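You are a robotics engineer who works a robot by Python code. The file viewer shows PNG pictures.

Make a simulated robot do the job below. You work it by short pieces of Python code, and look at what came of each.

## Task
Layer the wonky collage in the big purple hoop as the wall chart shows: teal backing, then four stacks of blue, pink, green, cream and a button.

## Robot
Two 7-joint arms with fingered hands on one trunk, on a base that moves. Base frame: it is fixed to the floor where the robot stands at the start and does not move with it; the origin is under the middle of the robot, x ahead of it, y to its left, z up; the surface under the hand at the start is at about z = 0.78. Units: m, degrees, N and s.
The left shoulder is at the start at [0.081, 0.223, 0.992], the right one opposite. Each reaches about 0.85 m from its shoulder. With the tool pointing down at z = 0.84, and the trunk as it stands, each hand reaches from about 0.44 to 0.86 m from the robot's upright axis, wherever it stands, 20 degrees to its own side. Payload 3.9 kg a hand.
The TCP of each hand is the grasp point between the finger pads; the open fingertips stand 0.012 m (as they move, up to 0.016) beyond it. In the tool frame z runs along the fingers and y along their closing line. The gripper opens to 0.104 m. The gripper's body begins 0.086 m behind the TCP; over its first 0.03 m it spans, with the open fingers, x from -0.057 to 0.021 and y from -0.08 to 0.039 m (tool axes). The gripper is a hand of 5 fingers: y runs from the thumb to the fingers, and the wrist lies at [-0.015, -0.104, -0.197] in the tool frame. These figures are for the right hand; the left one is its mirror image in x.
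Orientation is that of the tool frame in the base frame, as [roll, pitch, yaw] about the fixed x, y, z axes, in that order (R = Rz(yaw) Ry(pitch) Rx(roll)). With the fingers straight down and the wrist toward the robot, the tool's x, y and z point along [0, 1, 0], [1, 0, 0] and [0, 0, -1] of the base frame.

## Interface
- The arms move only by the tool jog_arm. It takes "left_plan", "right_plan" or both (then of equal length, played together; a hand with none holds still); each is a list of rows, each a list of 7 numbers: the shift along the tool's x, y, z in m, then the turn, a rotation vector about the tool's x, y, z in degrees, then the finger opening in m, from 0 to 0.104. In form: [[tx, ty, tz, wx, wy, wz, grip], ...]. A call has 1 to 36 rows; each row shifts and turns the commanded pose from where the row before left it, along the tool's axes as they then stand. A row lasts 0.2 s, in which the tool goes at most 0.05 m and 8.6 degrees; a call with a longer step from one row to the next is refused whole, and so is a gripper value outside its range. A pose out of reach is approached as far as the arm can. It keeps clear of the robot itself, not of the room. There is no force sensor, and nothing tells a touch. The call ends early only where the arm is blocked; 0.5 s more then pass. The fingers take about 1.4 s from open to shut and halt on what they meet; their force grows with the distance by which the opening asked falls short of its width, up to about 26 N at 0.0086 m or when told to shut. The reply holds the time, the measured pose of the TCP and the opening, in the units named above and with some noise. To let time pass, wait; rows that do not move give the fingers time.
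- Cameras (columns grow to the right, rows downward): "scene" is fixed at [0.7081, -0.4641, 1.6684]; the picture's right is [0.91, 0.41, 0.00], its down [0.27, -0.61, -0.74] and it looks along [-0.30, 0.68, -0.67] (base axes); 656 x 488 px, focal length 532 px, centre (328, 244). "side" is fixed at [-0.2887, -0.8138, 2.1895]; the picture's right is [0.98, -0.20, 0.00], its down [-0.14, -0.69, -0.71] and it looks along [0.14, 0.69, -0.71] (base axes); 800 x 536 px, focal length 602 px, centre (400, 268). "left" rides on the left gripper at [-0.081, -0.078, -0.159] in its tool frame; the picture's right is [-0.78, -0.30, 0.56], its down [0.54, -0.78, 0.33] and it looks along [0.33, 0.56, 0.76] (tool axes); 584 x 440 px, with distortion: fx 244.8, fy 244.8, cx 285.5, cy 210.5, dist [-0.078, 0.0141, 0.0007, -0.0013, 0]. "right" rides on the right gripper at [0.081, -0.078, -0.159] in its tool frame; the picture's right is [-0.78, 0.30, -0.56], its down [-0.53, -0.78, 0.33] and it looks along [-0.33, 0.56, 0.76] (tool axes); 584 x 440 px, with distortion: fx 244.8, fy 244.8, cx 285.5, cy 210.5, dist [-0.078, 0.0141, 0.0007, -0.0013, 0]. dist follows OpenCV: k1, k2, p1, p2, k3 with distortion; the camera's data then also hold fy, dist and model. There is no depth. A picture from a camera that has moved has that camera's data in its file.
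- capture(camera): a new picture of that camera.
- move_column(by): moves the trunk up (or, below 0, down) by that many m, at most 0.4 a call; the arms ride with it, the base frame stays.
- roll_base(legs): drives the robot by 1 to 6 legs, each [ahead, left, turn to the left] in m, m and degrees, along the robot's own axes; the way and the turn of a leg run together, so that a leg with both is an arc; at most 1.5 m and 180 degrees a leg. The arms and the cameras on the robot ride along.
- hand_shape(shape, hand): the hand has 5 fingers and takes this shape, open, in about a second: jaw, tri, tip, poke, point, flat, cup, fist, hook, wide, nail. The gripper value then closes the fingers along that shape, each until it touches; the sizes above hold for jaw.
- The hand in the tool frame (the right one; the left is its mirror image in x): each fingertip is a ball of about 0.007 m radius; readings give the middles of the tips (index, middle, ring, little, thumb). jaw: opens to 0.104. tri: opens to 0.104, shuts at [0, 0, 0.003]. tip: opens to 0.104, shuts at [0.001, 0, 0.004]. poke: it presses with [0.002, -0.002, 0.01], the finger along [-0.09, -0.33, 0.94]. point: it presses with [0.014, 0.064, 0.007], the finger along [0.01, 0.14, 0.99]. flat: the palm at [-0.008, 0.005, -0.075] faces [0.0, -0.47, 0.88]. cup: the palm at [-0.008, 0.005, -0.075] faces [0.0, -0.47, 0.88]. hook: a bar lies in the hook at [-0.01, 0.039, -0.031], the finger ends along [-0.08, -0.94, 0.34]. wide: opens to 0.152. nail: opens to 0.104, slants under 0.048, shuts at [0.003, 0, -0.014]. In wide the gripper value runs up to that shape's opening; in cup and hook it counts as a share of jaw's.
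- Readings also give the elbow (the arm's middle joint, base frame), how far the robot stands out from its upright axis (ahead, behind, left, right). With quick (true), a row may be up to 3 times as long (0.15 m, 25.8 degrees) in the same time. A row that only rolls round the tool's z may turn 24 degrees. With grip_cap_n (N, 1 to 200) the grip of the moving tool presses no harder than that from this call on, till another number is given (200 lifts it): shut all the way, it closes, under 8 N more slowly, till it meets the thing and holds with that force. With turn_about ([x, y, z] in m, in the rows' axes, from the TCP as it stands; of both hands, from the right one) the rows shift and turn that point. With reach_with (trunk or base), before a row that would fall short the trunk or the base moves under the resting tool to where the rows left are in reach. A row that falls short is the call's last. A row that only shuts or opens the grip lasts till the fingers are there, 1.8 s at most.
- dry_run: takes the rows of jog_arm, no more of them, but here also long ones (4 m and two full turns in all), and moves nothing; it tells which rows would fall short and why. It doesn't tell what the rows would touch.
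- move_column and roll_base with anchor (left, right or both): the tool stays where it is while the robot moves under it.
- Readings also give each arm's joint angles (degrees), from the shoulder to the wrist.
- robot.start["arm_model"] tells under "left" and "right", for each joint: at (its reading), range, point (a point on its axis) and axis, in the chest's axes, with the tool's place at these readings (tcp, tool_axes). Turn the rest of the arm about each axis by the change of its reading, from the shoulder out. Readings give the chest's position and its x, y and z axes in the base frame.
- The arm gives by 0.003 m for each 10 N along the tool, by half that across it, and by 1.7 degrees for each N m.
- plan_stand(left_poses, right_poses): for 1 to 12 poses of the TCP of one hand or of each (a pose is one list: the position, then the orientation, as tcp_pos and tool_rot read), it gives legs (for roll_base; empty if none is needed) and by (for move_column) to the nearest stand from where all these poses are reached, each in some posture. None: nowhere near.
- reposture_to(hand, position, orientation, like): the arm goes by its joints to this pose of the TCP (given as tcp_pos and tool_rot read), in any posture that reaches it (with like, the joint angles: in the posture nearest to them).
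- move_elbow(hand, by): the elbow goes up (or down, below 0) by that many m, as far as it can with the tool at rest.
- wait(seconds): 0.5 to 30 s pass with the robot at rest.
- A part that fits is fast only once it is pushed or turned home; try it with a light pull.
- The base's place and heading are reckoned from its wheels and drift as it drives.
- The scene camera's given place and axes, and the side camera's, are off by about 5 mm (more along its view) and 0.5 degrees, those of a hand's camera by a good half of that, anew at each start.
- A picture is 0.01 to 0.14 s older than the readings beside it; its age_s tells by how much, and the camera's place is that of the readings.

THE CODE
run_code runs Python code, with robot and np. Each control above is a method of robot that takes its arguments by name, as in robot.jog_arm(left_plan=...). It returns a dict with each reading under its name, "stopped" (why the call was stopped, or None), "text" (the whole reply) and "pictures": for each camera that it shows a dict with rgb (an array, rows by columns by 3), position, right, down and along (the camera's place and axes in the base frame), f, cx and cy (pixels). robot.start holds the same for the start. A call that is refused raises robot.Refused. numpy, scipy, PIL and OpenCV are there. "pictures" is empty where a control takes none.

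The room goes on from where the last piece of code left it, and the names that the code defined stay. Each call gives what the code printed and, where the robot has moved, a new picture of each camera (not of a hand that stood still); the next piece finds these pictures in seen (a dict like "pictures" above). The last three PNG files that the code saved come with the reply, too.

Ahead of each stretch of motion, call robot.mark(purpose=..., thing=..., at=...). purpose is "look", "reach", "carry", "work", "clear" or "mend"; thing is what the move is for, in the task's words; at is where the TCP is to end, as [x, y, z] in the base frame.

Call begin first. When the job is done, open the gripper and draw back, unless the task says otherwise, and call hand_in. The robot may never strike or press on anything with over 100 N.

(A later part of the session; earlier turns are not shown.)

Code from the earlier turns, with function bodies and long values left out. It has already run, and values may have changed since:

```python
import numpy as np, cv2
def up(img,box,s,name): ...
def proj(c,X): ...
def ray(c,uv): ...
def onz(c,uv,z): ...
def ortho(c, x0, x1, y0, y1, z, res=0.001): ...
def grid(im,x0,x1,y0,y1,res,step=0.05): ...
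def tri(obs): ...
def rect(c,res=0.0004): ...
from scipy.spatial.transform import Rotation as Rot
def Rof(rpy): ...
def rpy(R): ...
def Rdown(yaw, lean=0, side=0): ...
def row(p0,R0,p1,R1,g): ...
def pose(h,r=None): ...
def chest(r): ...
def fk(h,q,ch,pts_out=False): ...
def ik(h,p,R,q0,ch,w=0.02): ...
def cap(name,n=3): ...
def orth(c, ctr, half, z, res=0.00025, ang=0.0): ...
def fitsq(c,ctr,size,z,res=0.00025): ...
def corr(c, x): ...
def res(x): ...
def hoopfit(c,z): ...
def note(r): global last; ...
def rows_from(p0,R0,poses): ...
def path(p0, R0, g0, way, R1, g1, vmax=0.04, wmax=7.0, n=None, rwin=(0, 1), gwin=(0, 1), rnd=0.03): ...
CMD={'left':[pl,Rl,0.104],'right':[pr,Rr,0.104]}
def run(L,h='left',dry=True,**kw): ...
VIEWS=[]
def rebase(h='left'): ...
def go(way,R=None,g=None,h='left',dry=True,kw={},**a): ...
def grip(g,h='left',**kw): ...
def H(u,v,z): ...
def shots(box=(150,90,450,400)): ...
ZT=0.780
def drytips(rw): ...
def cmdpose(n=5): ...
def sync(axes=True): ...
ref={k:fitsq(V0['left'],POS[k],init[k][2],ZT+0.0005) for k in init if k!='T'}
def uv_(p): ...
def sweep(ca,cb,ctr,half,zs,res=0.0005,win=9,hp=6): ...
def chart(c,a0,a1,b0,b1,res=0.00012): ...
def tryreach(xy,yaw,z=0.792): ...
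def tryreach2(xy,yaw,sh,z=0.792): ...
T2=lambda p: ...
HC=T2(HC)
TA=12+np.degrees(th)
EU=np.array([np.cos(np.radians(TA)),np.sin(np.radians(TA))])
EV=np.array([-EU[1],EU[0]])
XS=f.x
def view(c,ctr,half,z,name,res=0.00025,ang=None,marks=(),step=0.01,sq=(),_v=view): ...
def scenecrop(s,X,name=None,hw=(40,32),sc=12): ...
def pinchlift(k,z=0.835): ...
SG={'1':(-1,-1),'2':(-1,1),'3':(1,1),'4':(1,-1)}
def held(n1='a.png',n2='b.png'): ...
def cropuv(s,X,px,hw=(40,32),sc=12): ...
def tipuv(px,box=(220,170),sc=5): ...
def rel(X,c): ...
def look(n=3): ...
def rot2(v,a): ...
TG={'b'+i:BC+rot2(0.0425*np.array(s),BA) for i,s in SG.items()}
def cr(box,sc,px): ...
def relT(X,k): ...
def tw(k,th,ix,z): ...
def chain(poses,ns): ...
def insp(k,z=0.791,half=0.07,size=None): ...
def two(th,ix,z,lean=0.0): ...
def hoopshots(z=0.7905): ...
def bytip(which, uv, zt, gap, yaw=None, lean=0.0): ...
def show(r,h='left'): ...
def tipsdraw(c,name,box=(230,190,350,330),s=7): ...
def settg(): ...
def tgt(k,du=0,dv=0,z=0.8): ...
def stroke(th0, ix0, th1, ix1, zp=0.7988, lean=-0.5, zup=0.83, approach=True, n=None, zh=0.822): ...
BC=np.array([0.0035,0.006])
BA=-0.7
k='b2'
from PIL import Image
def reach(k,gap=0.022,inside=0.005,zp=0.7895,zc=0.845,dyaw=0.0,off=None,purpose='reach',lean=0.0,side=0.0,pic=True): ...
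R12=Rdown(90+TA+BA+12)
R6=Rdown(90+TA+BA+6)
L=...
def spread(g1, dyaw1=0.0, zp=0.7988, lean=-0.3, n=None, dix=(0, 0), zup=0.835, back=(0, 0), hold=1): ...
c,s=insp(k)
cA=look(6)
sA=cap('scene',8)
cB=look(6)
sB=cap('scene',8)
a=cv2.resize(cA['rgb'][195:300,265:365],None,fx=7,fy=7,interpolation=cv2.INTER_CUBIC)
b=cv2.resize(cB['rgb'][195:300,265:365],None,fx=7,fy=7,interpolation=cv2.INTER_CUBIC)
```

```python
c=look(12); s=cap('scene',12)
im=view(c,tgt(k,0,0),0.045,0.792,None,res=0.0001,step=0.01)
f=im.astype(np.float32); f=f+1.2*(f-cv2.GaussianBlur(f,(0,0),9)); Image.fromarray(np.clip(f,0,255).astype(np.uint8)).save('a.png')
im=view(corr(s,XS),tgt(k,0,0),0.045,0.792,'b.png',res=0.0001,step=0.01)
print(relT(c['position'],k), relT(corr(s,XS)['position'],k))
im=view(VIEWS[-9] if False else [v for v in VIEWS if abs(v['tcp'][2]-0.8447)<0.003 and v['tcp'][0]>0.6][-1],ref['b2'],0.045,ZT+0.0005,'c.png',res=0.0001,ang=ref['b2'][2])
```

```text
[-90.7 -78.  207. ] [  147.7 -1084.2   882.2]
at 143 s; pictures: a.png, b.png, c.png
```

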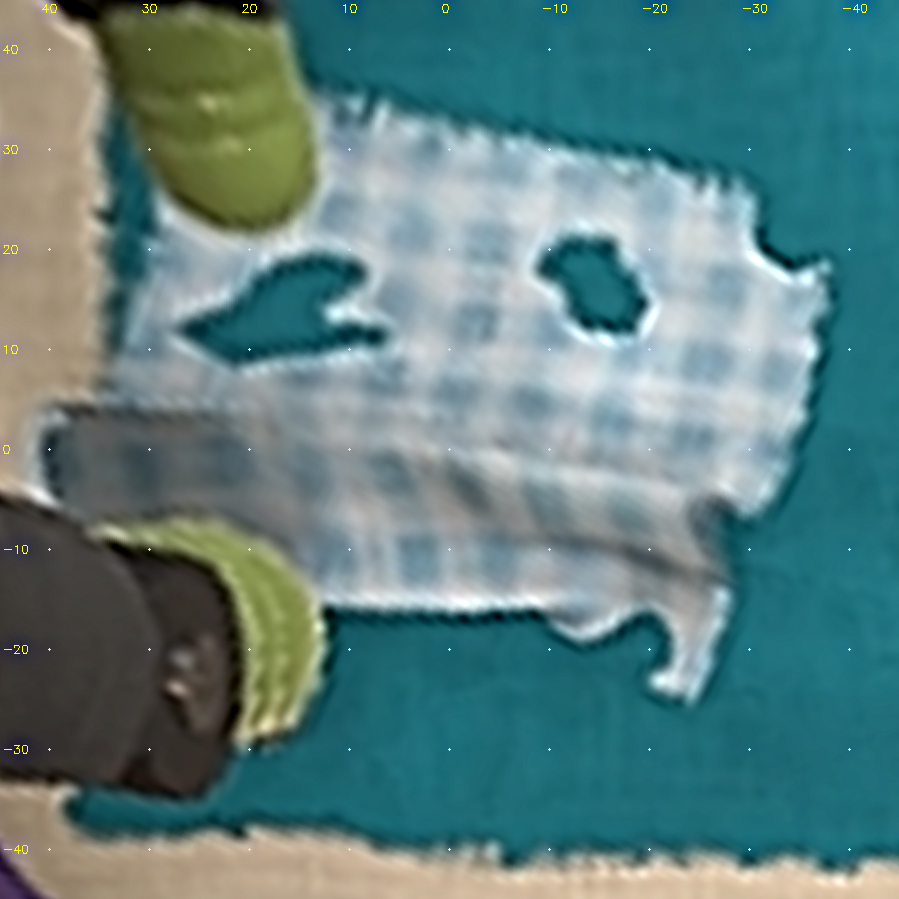

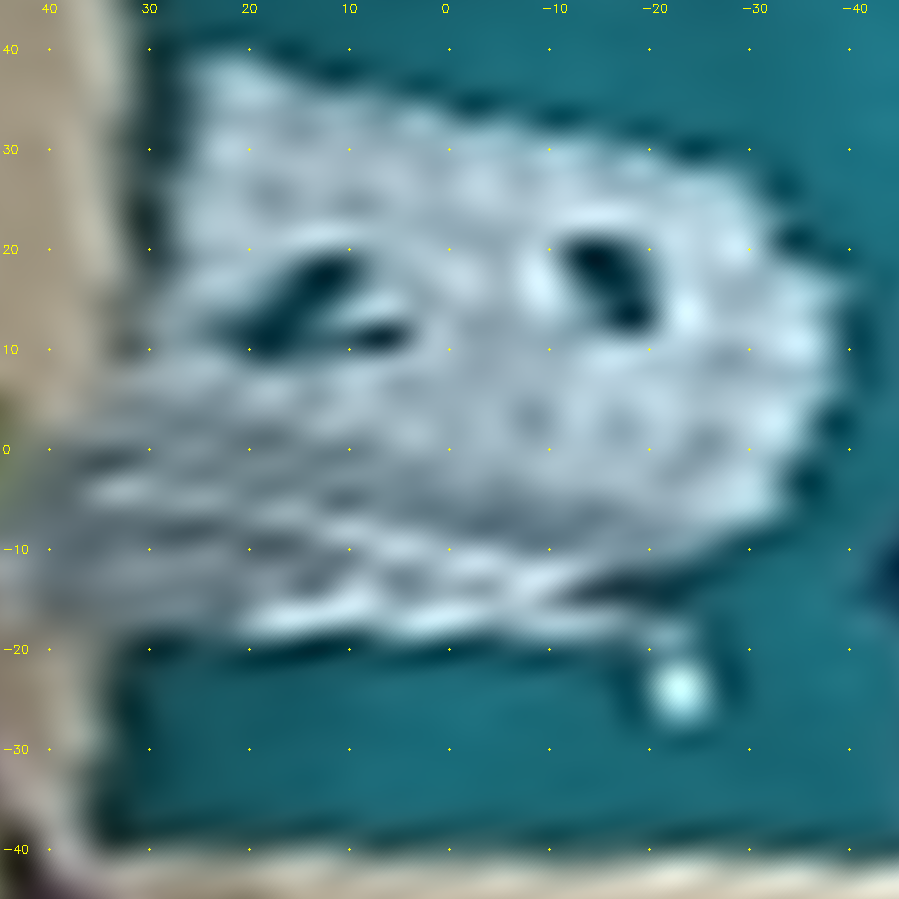

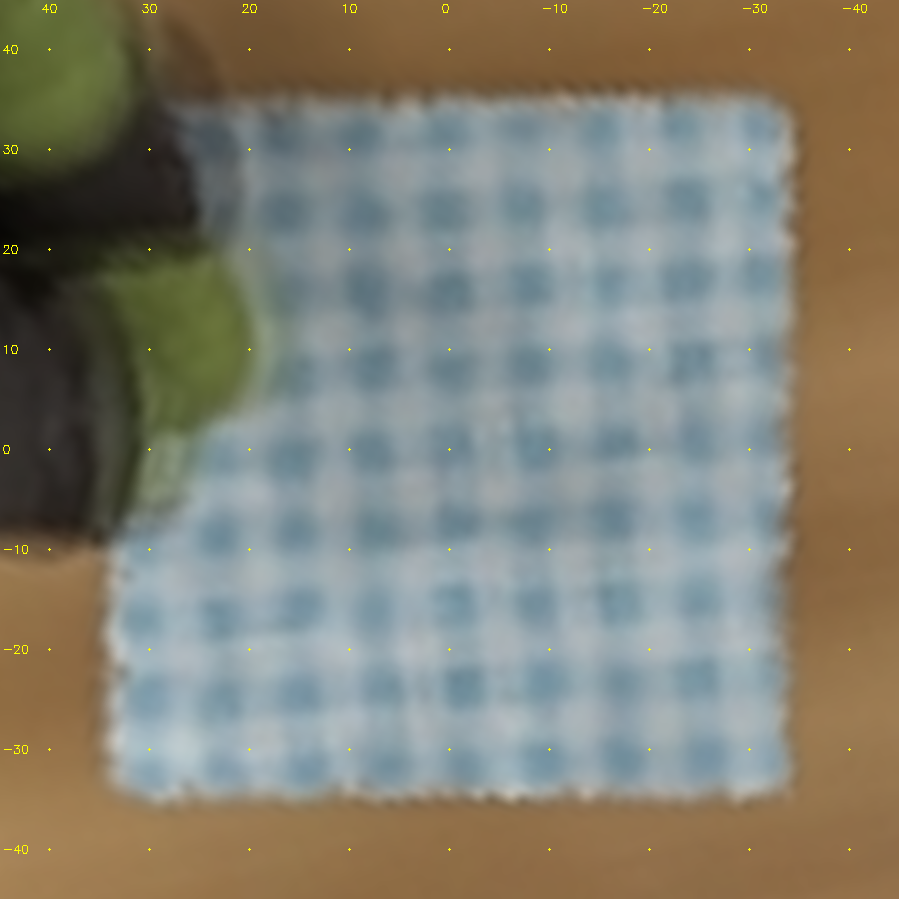

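```python
def S(k,du,dv): return TG[k]*1000+rot2((du,dv),BA)
def stroke2(th0,ix0,th1,ix1,zp=0.7988,lean=-0.3,zup=0.838,arc=8.0,n=None,back=(0,0),zh=0.024):
    # like stroke, but the tips come in moving forward by arc mm
    p0,R0,g0=two(th0,ix0,zp,lean); p1,R1,g1=two(th1,ix1,zp,lean)
    n=n or int(max(1,min(4,(g1-g0)//0.0033))); f=R0[:,1]*[1,1,0]*arc/1000
    q=p0+[0,0,zh]-1.15*f
    m=max(2,int(np.linalg.norm(q-CMD['left'][0])/0.025)+2,int(np.degrees(Rot.from_matrix(CMD['left'][1].T@R0).magnitude())/5.5)+1)
    L=[(p,R,g0) for p,R,_ in path(*CMD['left'],[q],R0,g0,n=m)]
    L+=[(p0+[0,0,0.014]-f,R0,g0),(p0+[0,0,0.008]-0.62*f,R0,g0),(p0+[0,0,0.0035]-0.2*f,R0,g0),(p0,R0,g0)]
    rv=Rot.from_matrix(R0.T@R1).as_rotvec()
    for i in range(1,n+1): t=i/n; L.append((p0+(p1-p0)*t,R0@Rot.from_rotvec(rv*t).as_matrix(),g0+(g1-g0)*t))
    b=np.r_[back[0]*EU+back[1]*EV,0]
    L+=[(p1,R1,g1),(p1+[0,0,0.009],R1,g1),(np.r_[p1[:2],(zup+zp+0.009)/2+0.003]+0.4*b,R1,g1),(np.r_[p1[:2],zup]+b,R1,g1)]
    return run(L,grip_cap_n=200)
robot.mark(purpose='mend',thing='blue patch, smooth the fold out',at=[float(v) for v in tgt(k,-0.005,-0.003,0.80)])
r=stroke2(S(k,-9.5,1.5),S(k,20.5,-3.3),S(k,-28.5,-3.0),S(k,20.5,-3.0))
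c,s=insp(k)
```

```text
t 145.9 stop None tcp [0.3351 0.5616 0.8383] err [-0.2  1.1  0.3] rot [-179.6, 0.1, 100.9] gap 0.0354 ix [0.0, 24.7, 3.6] mid [8.5, -3.7, -47.2] th [0.2, -26.7, 3.8]
at 146 s; pictures: scene, left, side, a.png, b.png
```

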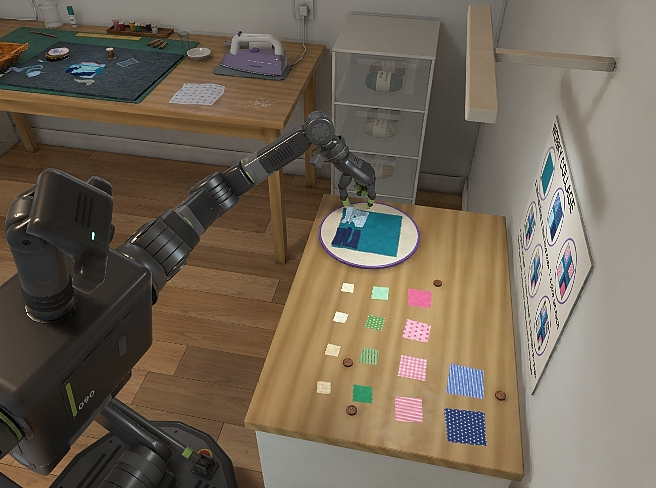

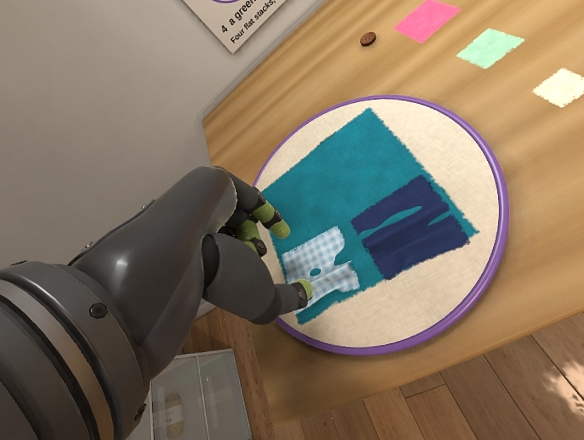

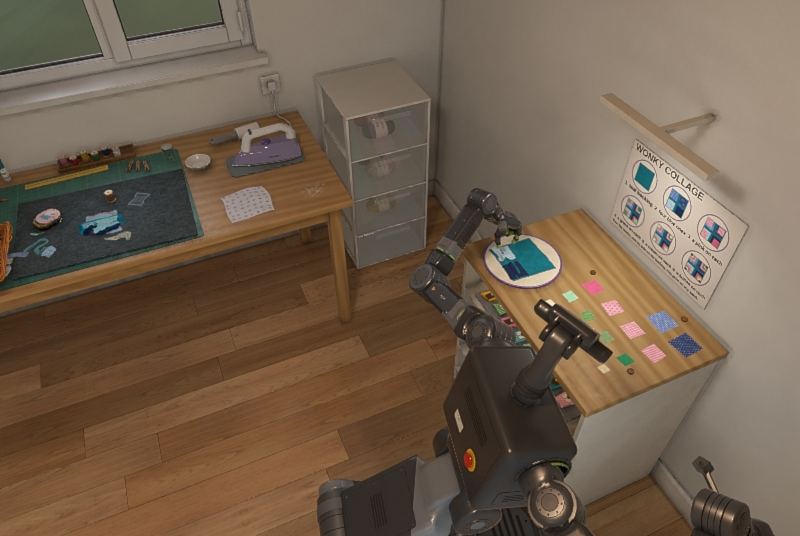

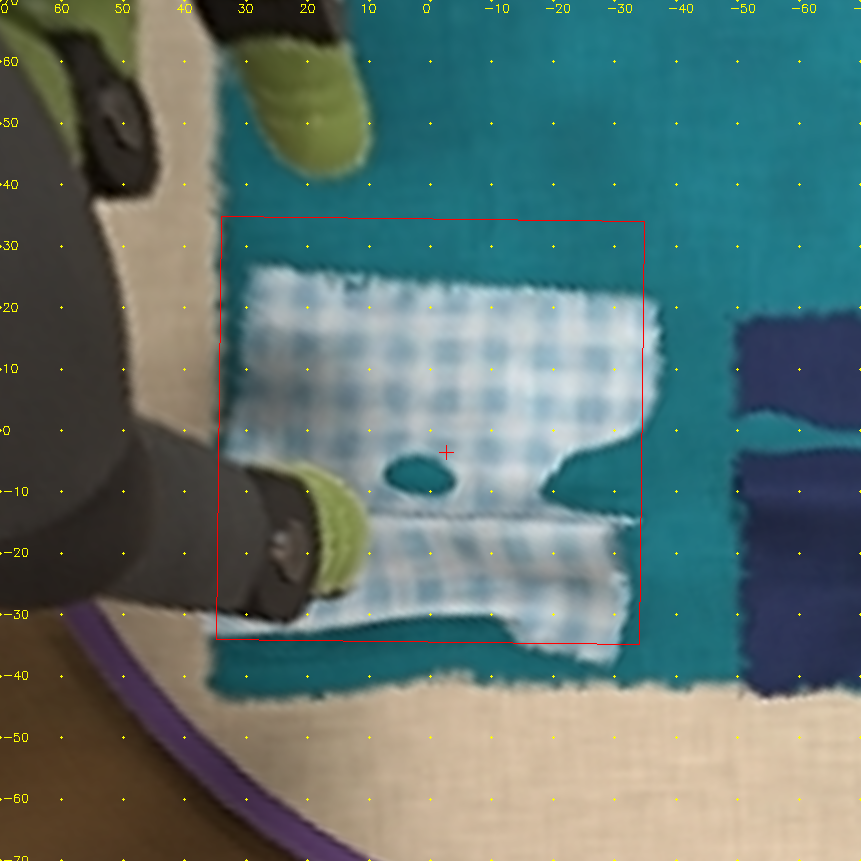

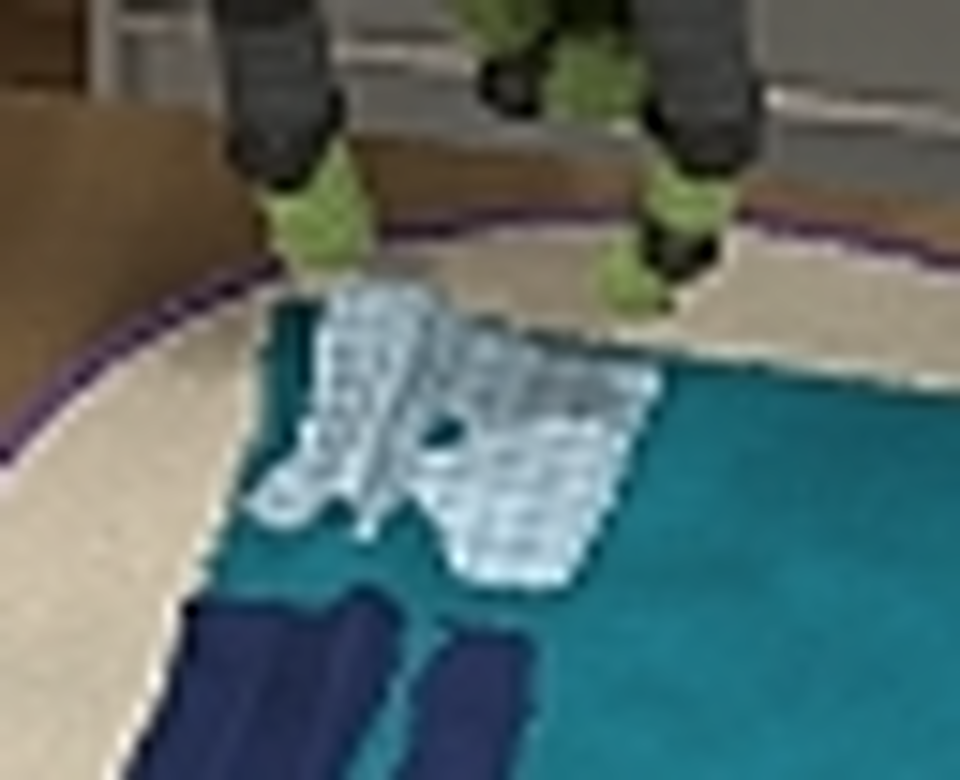

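```python
c=look(12); s=cap('scene',12); sd=cap('side',12)
def sharp(im,name,a=1.0,sg=9):
    f=im.astype(np.float32); f=f+a*(f-cv2.GaussianBlur(f,(0,0),sg)); Image.fromarray(np.clip(f,0,255).astype(np.uint8)).save(name)
sharp(view(c,tgt(k,-0.005,0),0.045,0.792,None,res=0.0001,step=0.01),'a.png')
im=view(corr(s,XS),tgt(k,-0.005,0),0.045,0.792,'b.png',res=0.0001,step=0.01)
im=view(sd,tgt(k,-0.005,0),0.055,0.792,'c.png',res=0.00012,step=0.01)
print(relT(c['position'],k), relT(sd['position'],k))
```

```text
[-80.9 -81.8 207.1] [ -894.4 -1221.6  1398.5]
at 146 s; pictures: a.png, b.png, c.png
```

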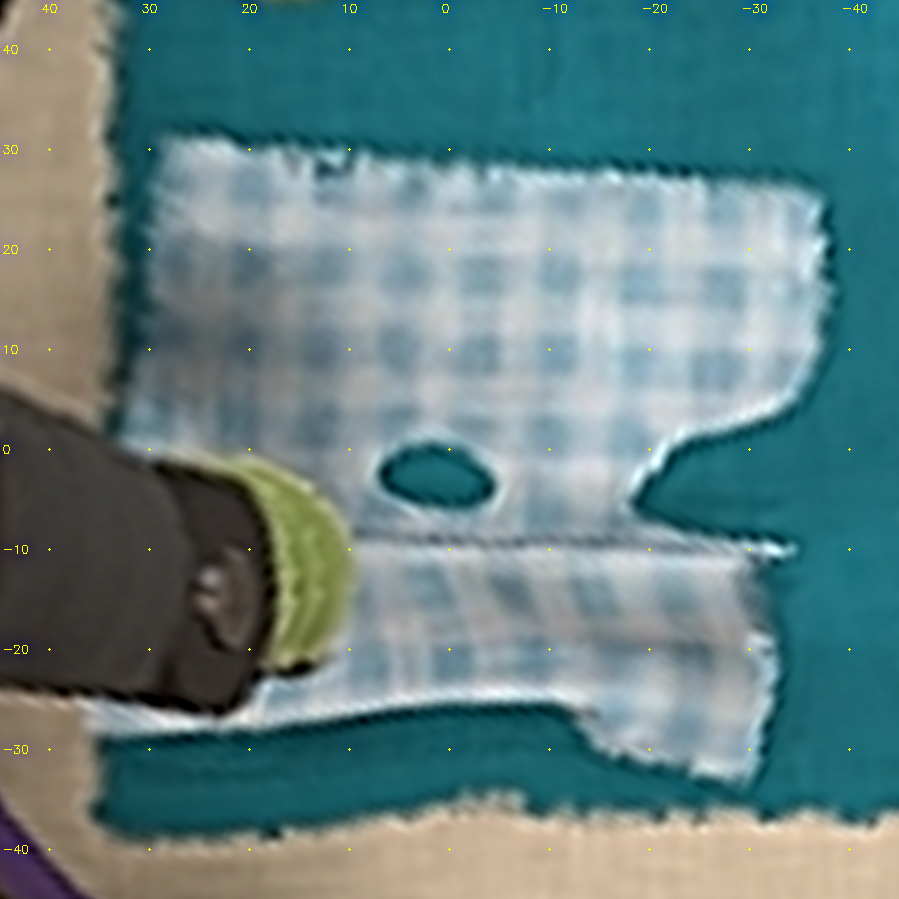

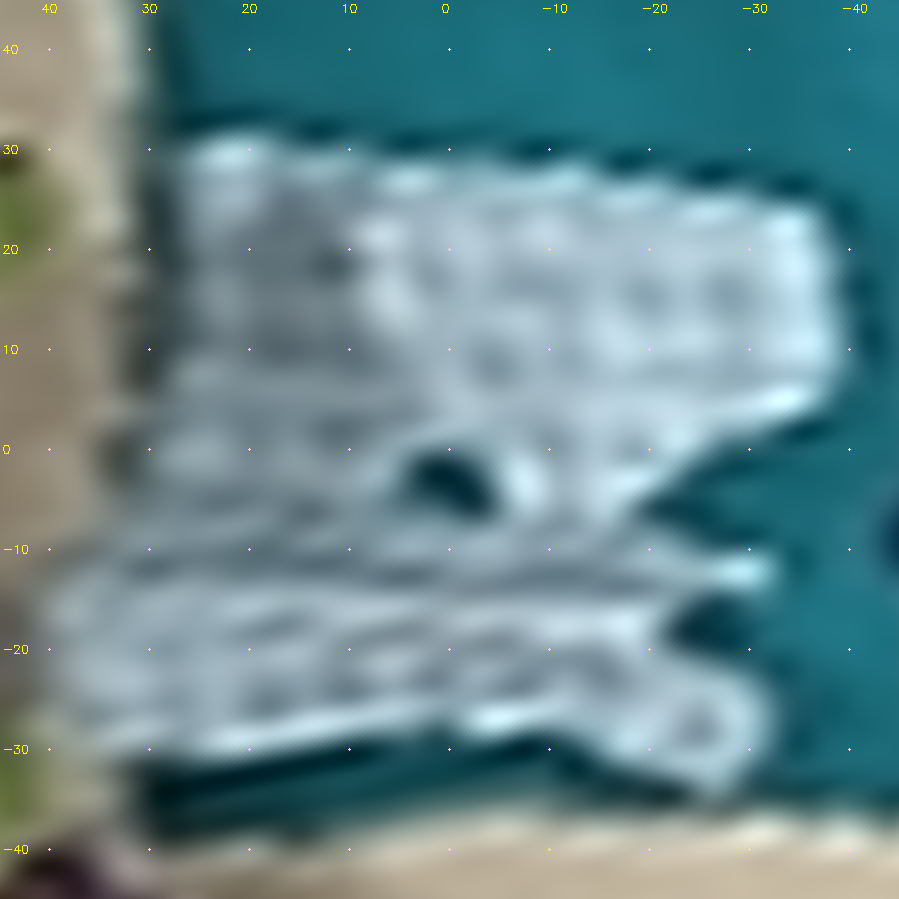

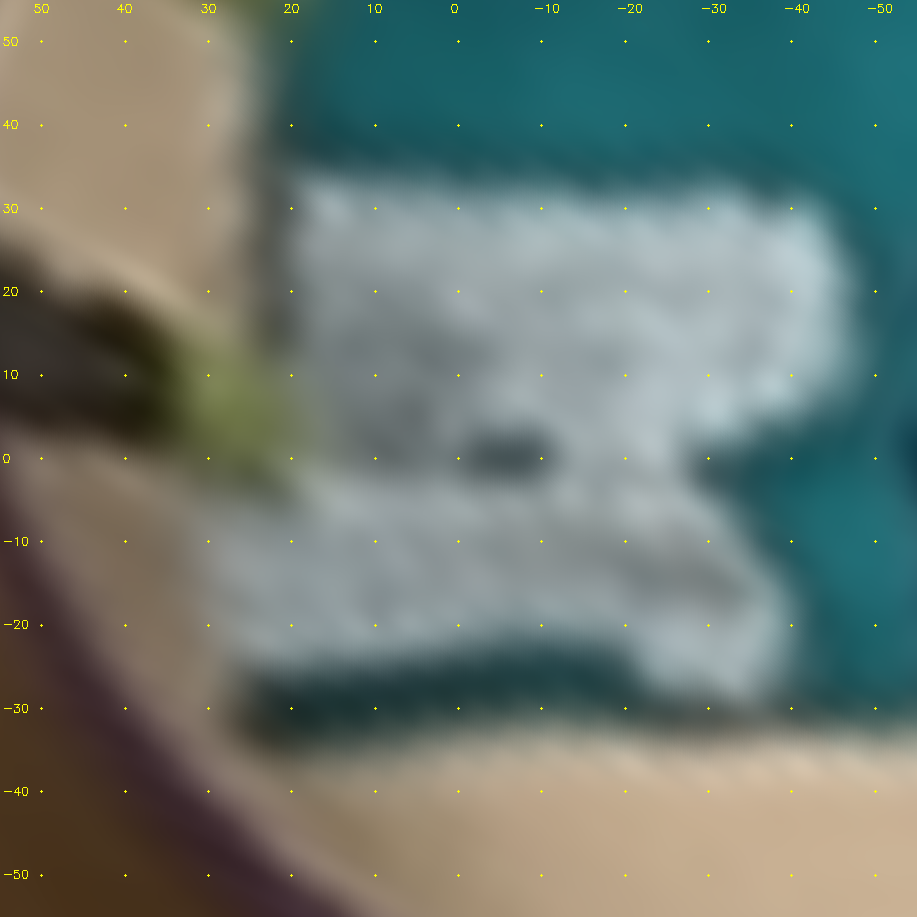

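```python
def land(th0,ix0,zp=0.7988,lean=0.0,zh=0.02):
    p0,R0,g0=two(th0,ix0,zp,lean); q=p0+[0,0,zh]
    m=max(2,int(np.linalg.norm(q-CMD['left'][0])/0.025)+2,int(np.degrees(Rot.from_matrix(CMD['left'][1].T@R0).magnitude())/5.5)+1)
    L=[(p,R,g0) for p,R,_ in path(*CMD['left'],[q],R0,g0,n=m)]
    L+=[(p0+[0,0,0.011],R0,g0),(p0+[0,0,0.004],R0,g0),(p0,R0,g0)]
    return run(L,grip_cap_n=200)
def insp2(k,half=0.05,z=0.792,du=0,dv=0):
    c=look(5); s=cap('scene',6); X=tgt(k,du,dv)
    sharp(view(c,X,half,z,None,res=half/450,step=0.01,marks=[c['tcp']+c['R']@c['tips'][i] for i in (0,4)]),'a.png',a=0.7)
    scenecrop(s,tgt(k,du,dv,0.797),'b.png',hw=(28,23),sc=17)
    print('tips',relT(c['tcp']+c['R']@c['tips'][4],k),relT(c['tcp']+c['R']@c['tips'][0],k),'cam',relT(c['position'],k))
    return c,s
robot.mark(purpose='mend',thing='blue patch, smooth the fold out',at=[float(v) for v in tgt(k,-0.003,-0.002,0.80)])
r=land(S(k,-25.5,-2),S(k,9,-2),zp=0.798)
c,s=insp2(k)
```

```text
t 147.4 stop None tcp [0.33   0.56   0.8012] err [-0.9 -0.6  3.2] rot [179.7, -0.2, 100.8] gap 0.0195 ix [-1.4, 13.5, 2.3] mid [8.5, -3.7, -47.2] th [-0.5, -14.6, 2.2]
tips [-23.1  -2.5   8.1] [ 5.  -3.9  8.2] cam [-87.9 -82.  168.7]
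at 148 s; pictures: scene, left, side, a.png, b.png
```

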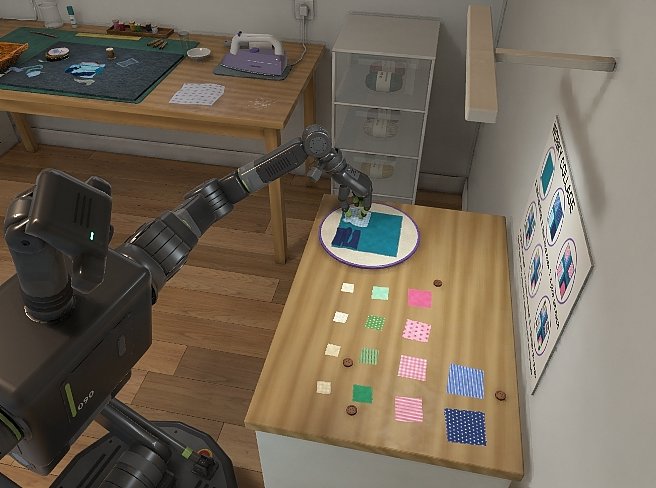

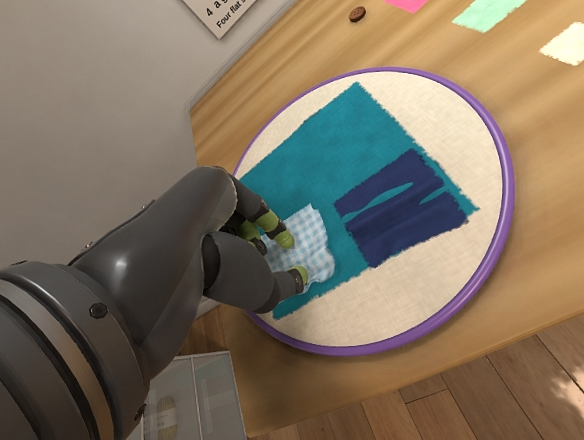

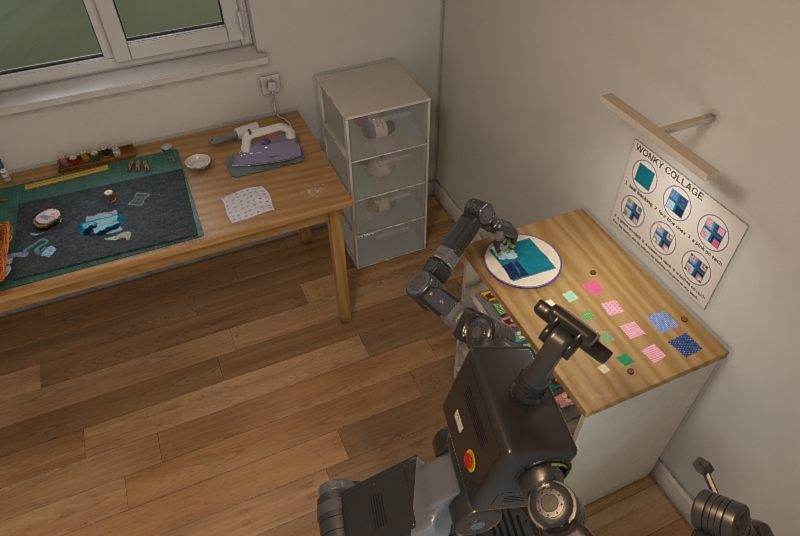

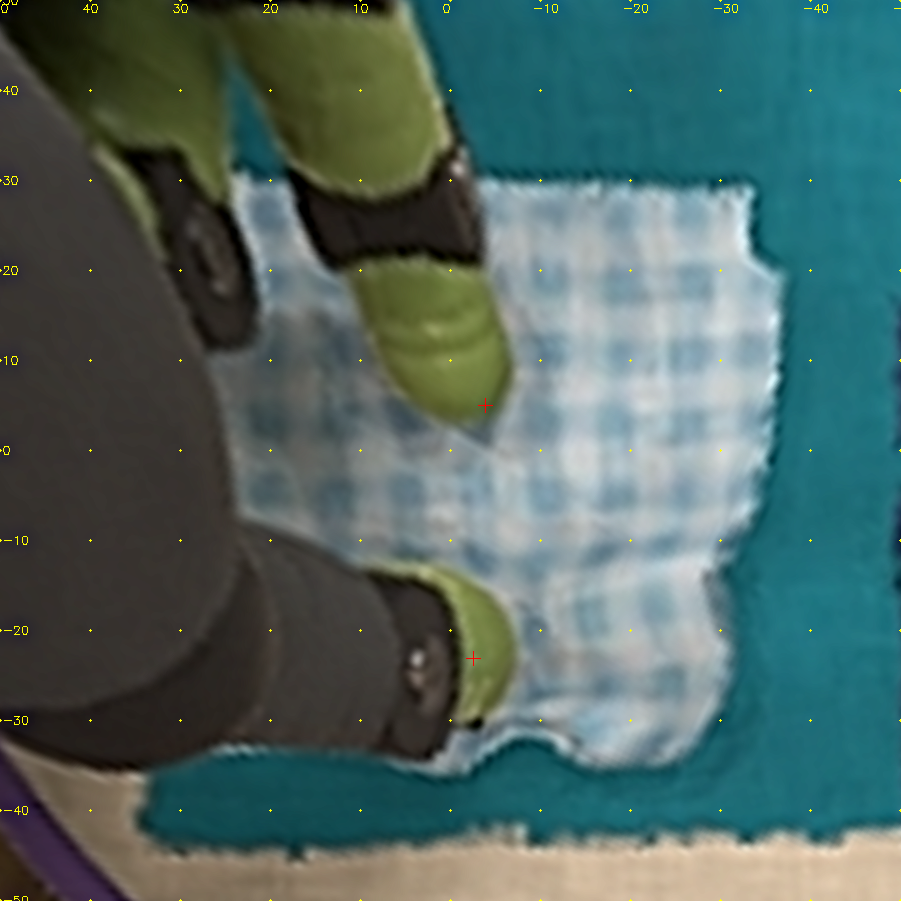

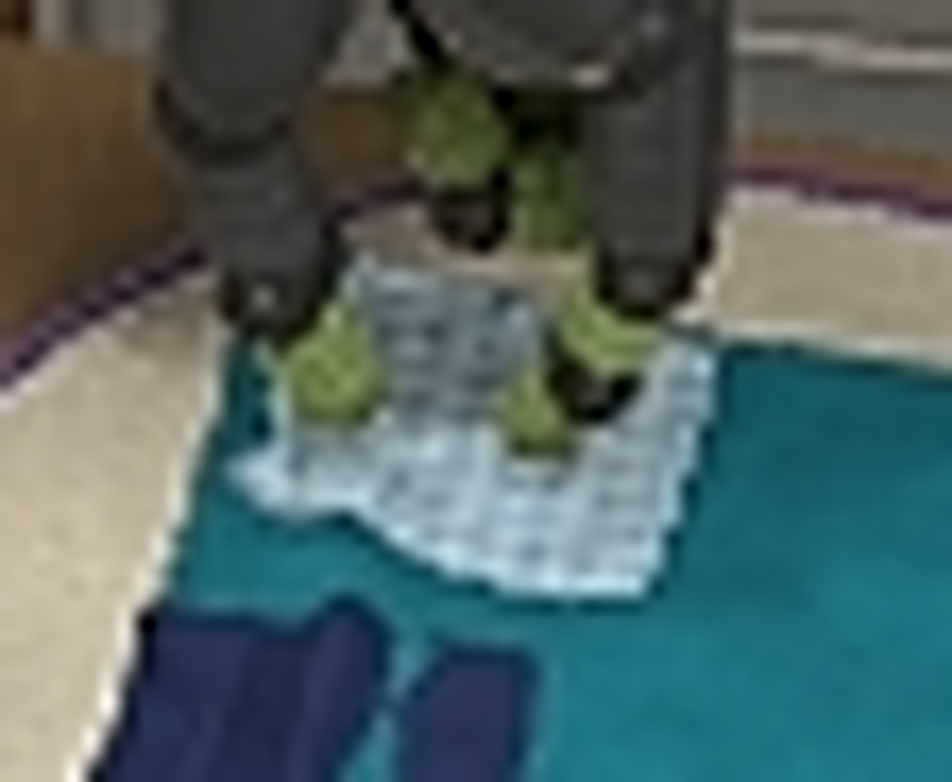

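```python
def spreadoff(dg,dmid=0.0,n=2,zup=0.838,back=(0,0),dv=0.0,dyaw=0.0,step=0.0034):
    # open by dg while pressed (TCP shifts dmid along the closing line), keep opening while lifting
    p,R,g=CMD['left']; e=R[:,1]*[1,1,0]; l=np.cross([0,0,1],e); L=[]
    for i in range(1,n+1):
        t=i/n; R1=Rot.from_euler('z',dyaw*t,degrees=True).as_matrix()@R
        L.append((p+(e*dmid+l*dv)*t,R1,g+dg*t))
    p1,R1,g1=L[-1]; b=np.r_[back[0]*EU+back[1]*EV,0]
    L+=[(p1+[0,0,0.007],R1,g1+step),(p1+[0,0,0.02]+0.3*b,R1,g1+2*step),(np.r_[p1[:2],zup]+b,R1,g1+3*step)]
    return run(L,grip_cap_n=200)
r=spreadoff(0.0035,0.0017,n=1)
c,s=insp2(k)
```

```text
t 149.1 stop None tcp [0.331  0.5616 0.8385] err [-1.6  0.7  0.5] rot [179.9, 0.0, 100.8] gap 0.033 ix [0.3, 25.4, 3.9] mid [8.5, -3.7, -47.2] th [-0.1, -25.8, 2.6]
tips [-33.7  -0.9  44.4] [17.5 -1.4 43.2] cam [-86.6 -80.6 205.9]
at 149 s; pictures: scene, left, side, a.png, b.png
```

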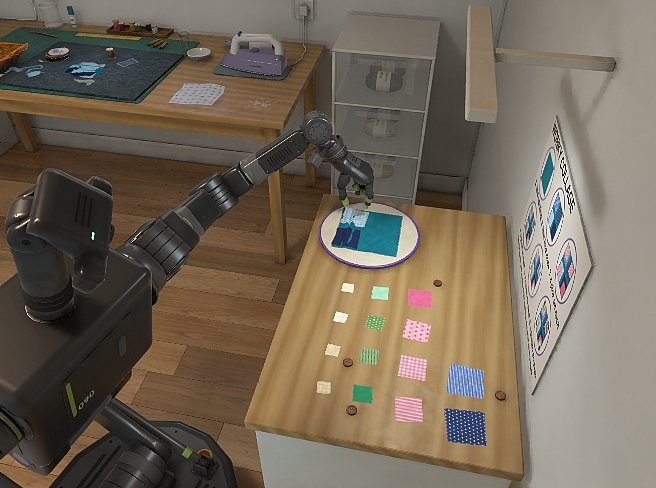

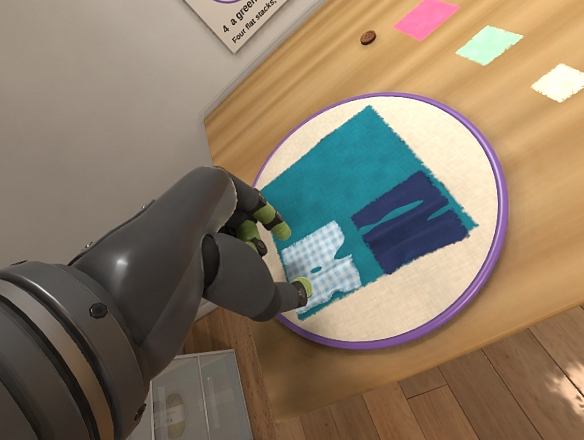

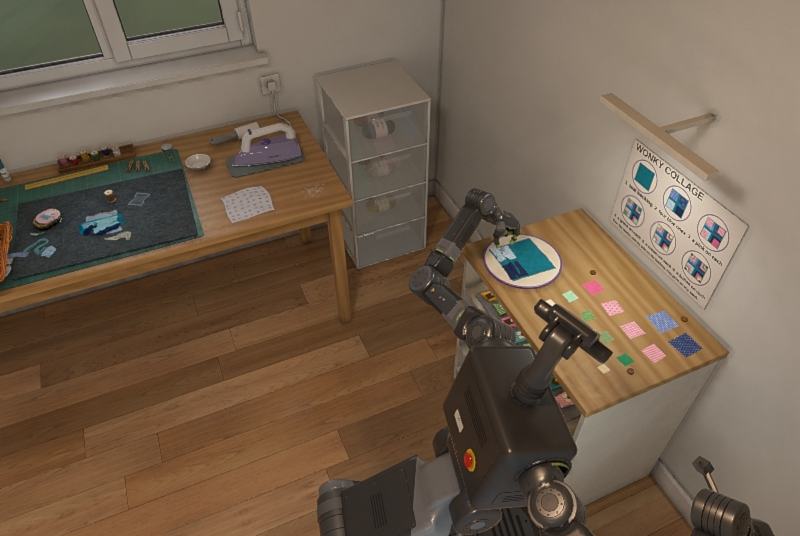

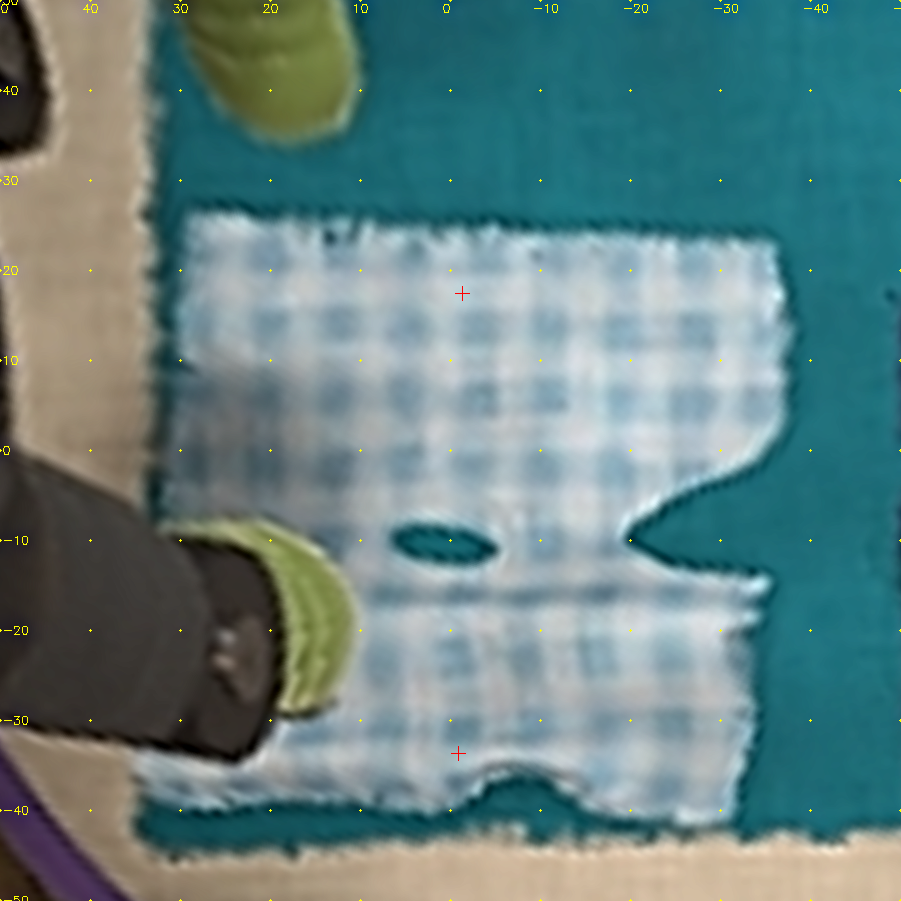

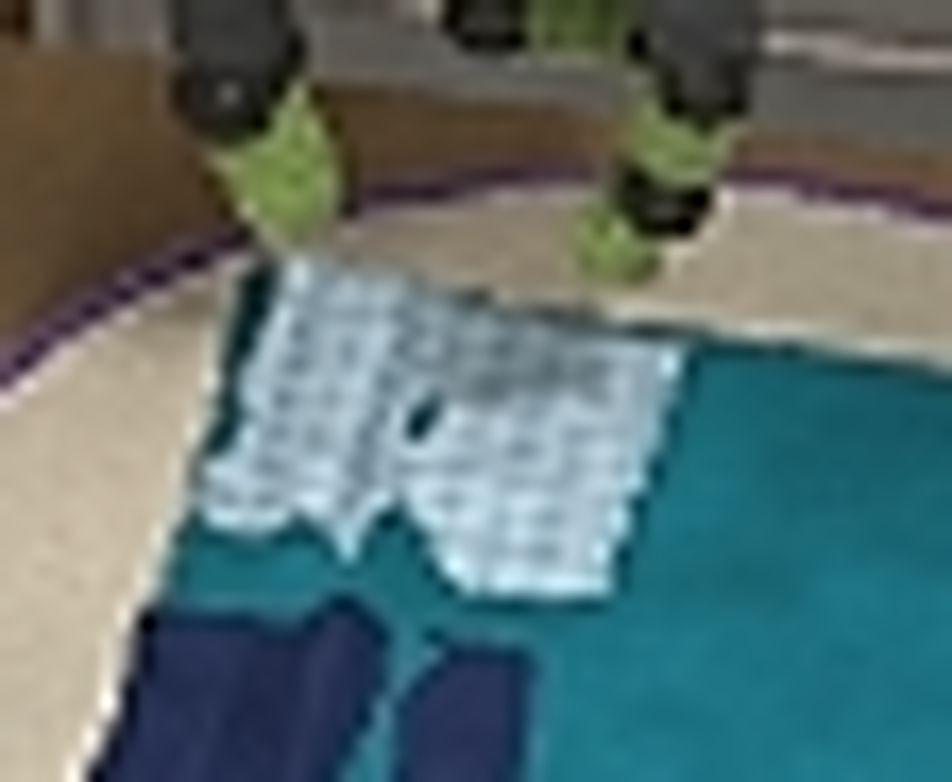

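```python
def hoopview(c,name='a.png',z=0.791,half=0.105,sqs=()):
    return view(c,HC,(half,half),z,name,res=half/480,sq=[(*H(BC[0],BC[1],0)[:2],TA+BA,0.161)]+list(sqs),marks=[c['tcp']],step=0.02)
hoopview(c); s=cap('scene',8); hoopview(dict(corr(s,XS),tcp=c['tcp']),'b.png')
```

```text
at 149 s; pictures: a.png, b.png
```

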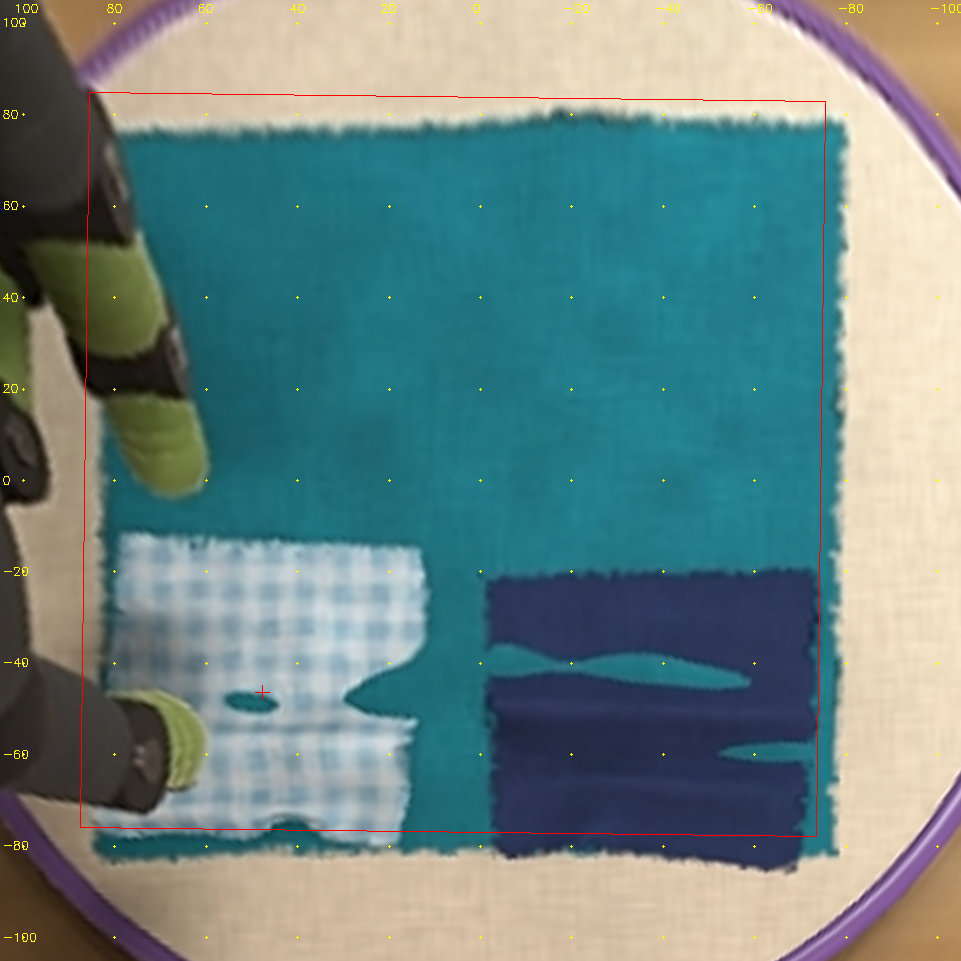

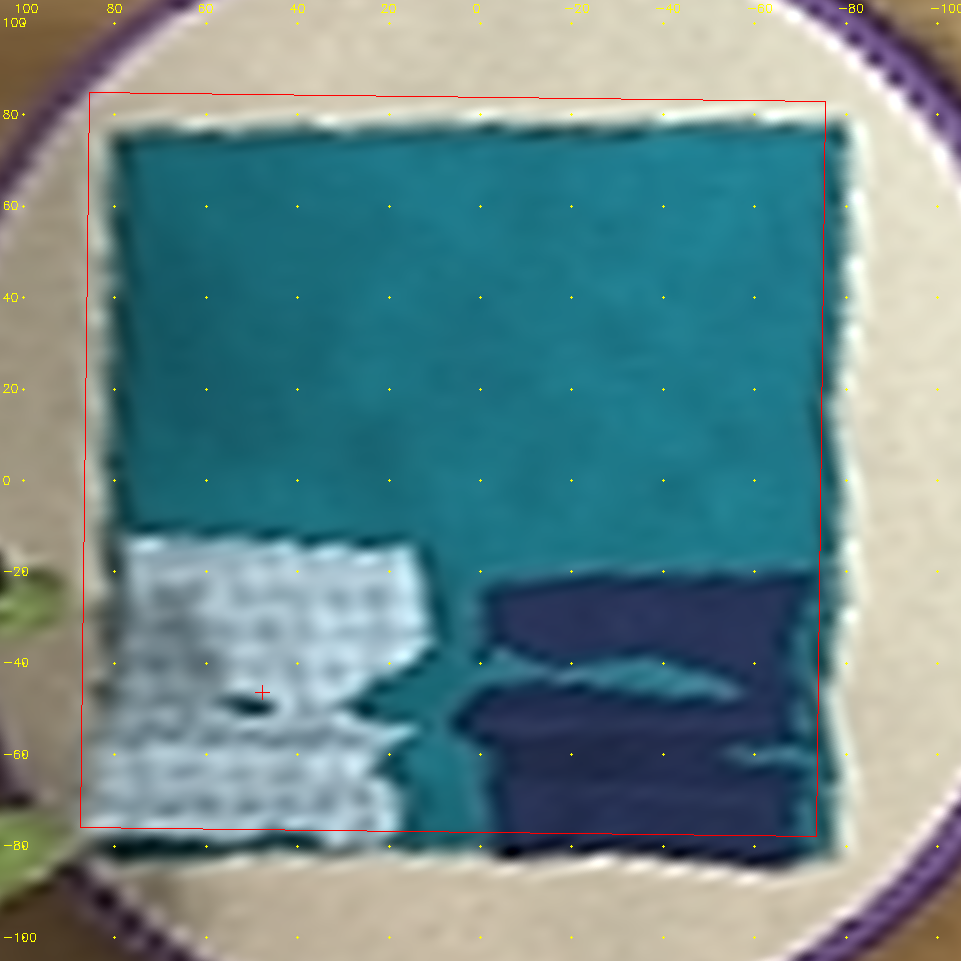

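```python
BC=np.array([-0.0025,0.0015]); BA=0.3; RB=Rdown(90+TA+BA)
for i in '34': TG['b'+i]=BC+rot2(0.0425*np.array(SG[i]),BA)
def shut(k,pic=True):
    p,R,g=CMD['left']; r=run([(p,R,0.0),(p,R,0.0)],dry=False)
    c=look(); sz=ref[k][3]; hf=max(0.035,sz*0.85)
    view(c,ref[k],hf,ZT+0.0005,'b.png',res=hf/400,sq=[ref[k]],marks=[c['tcp']]+[c['tcp']+c['R']@c['tips'][i] for i in (0,4)])
    s=cap('scene',4); scenecrop(s,c['tcp'],'c.png',hw=(30,24),sc=14)
    return c
k='b3'
c=reach(k,gap=0.022,inside=0.005)
c=shut(k)
```

```text
t 153.2 stop None tcp [0.7036 0.1872 0.7929] err [ 0.8 -0.9  3.4] rot [179.6, -0.2, 100.9] gap 0.0215 ix [-0.3, 17.1, 4.0] mid [8.5, -3.7, -47.2] th [0.0, -19.4, 3.3]
t 154.2 stop None tcp [0.7052 0.1859 0.7934] err [ 2.4 -2.2  3.9] rot [179.5, -0.1, 101.0] gap 0.0001 ix [-1.1, 8.4, 5.1] mid [8.5, -3.7, -47.2] th [0.3, -9.1, 3.4]
at 156 s; pictures: scene, left, side, a.png, b.png, c.png
```

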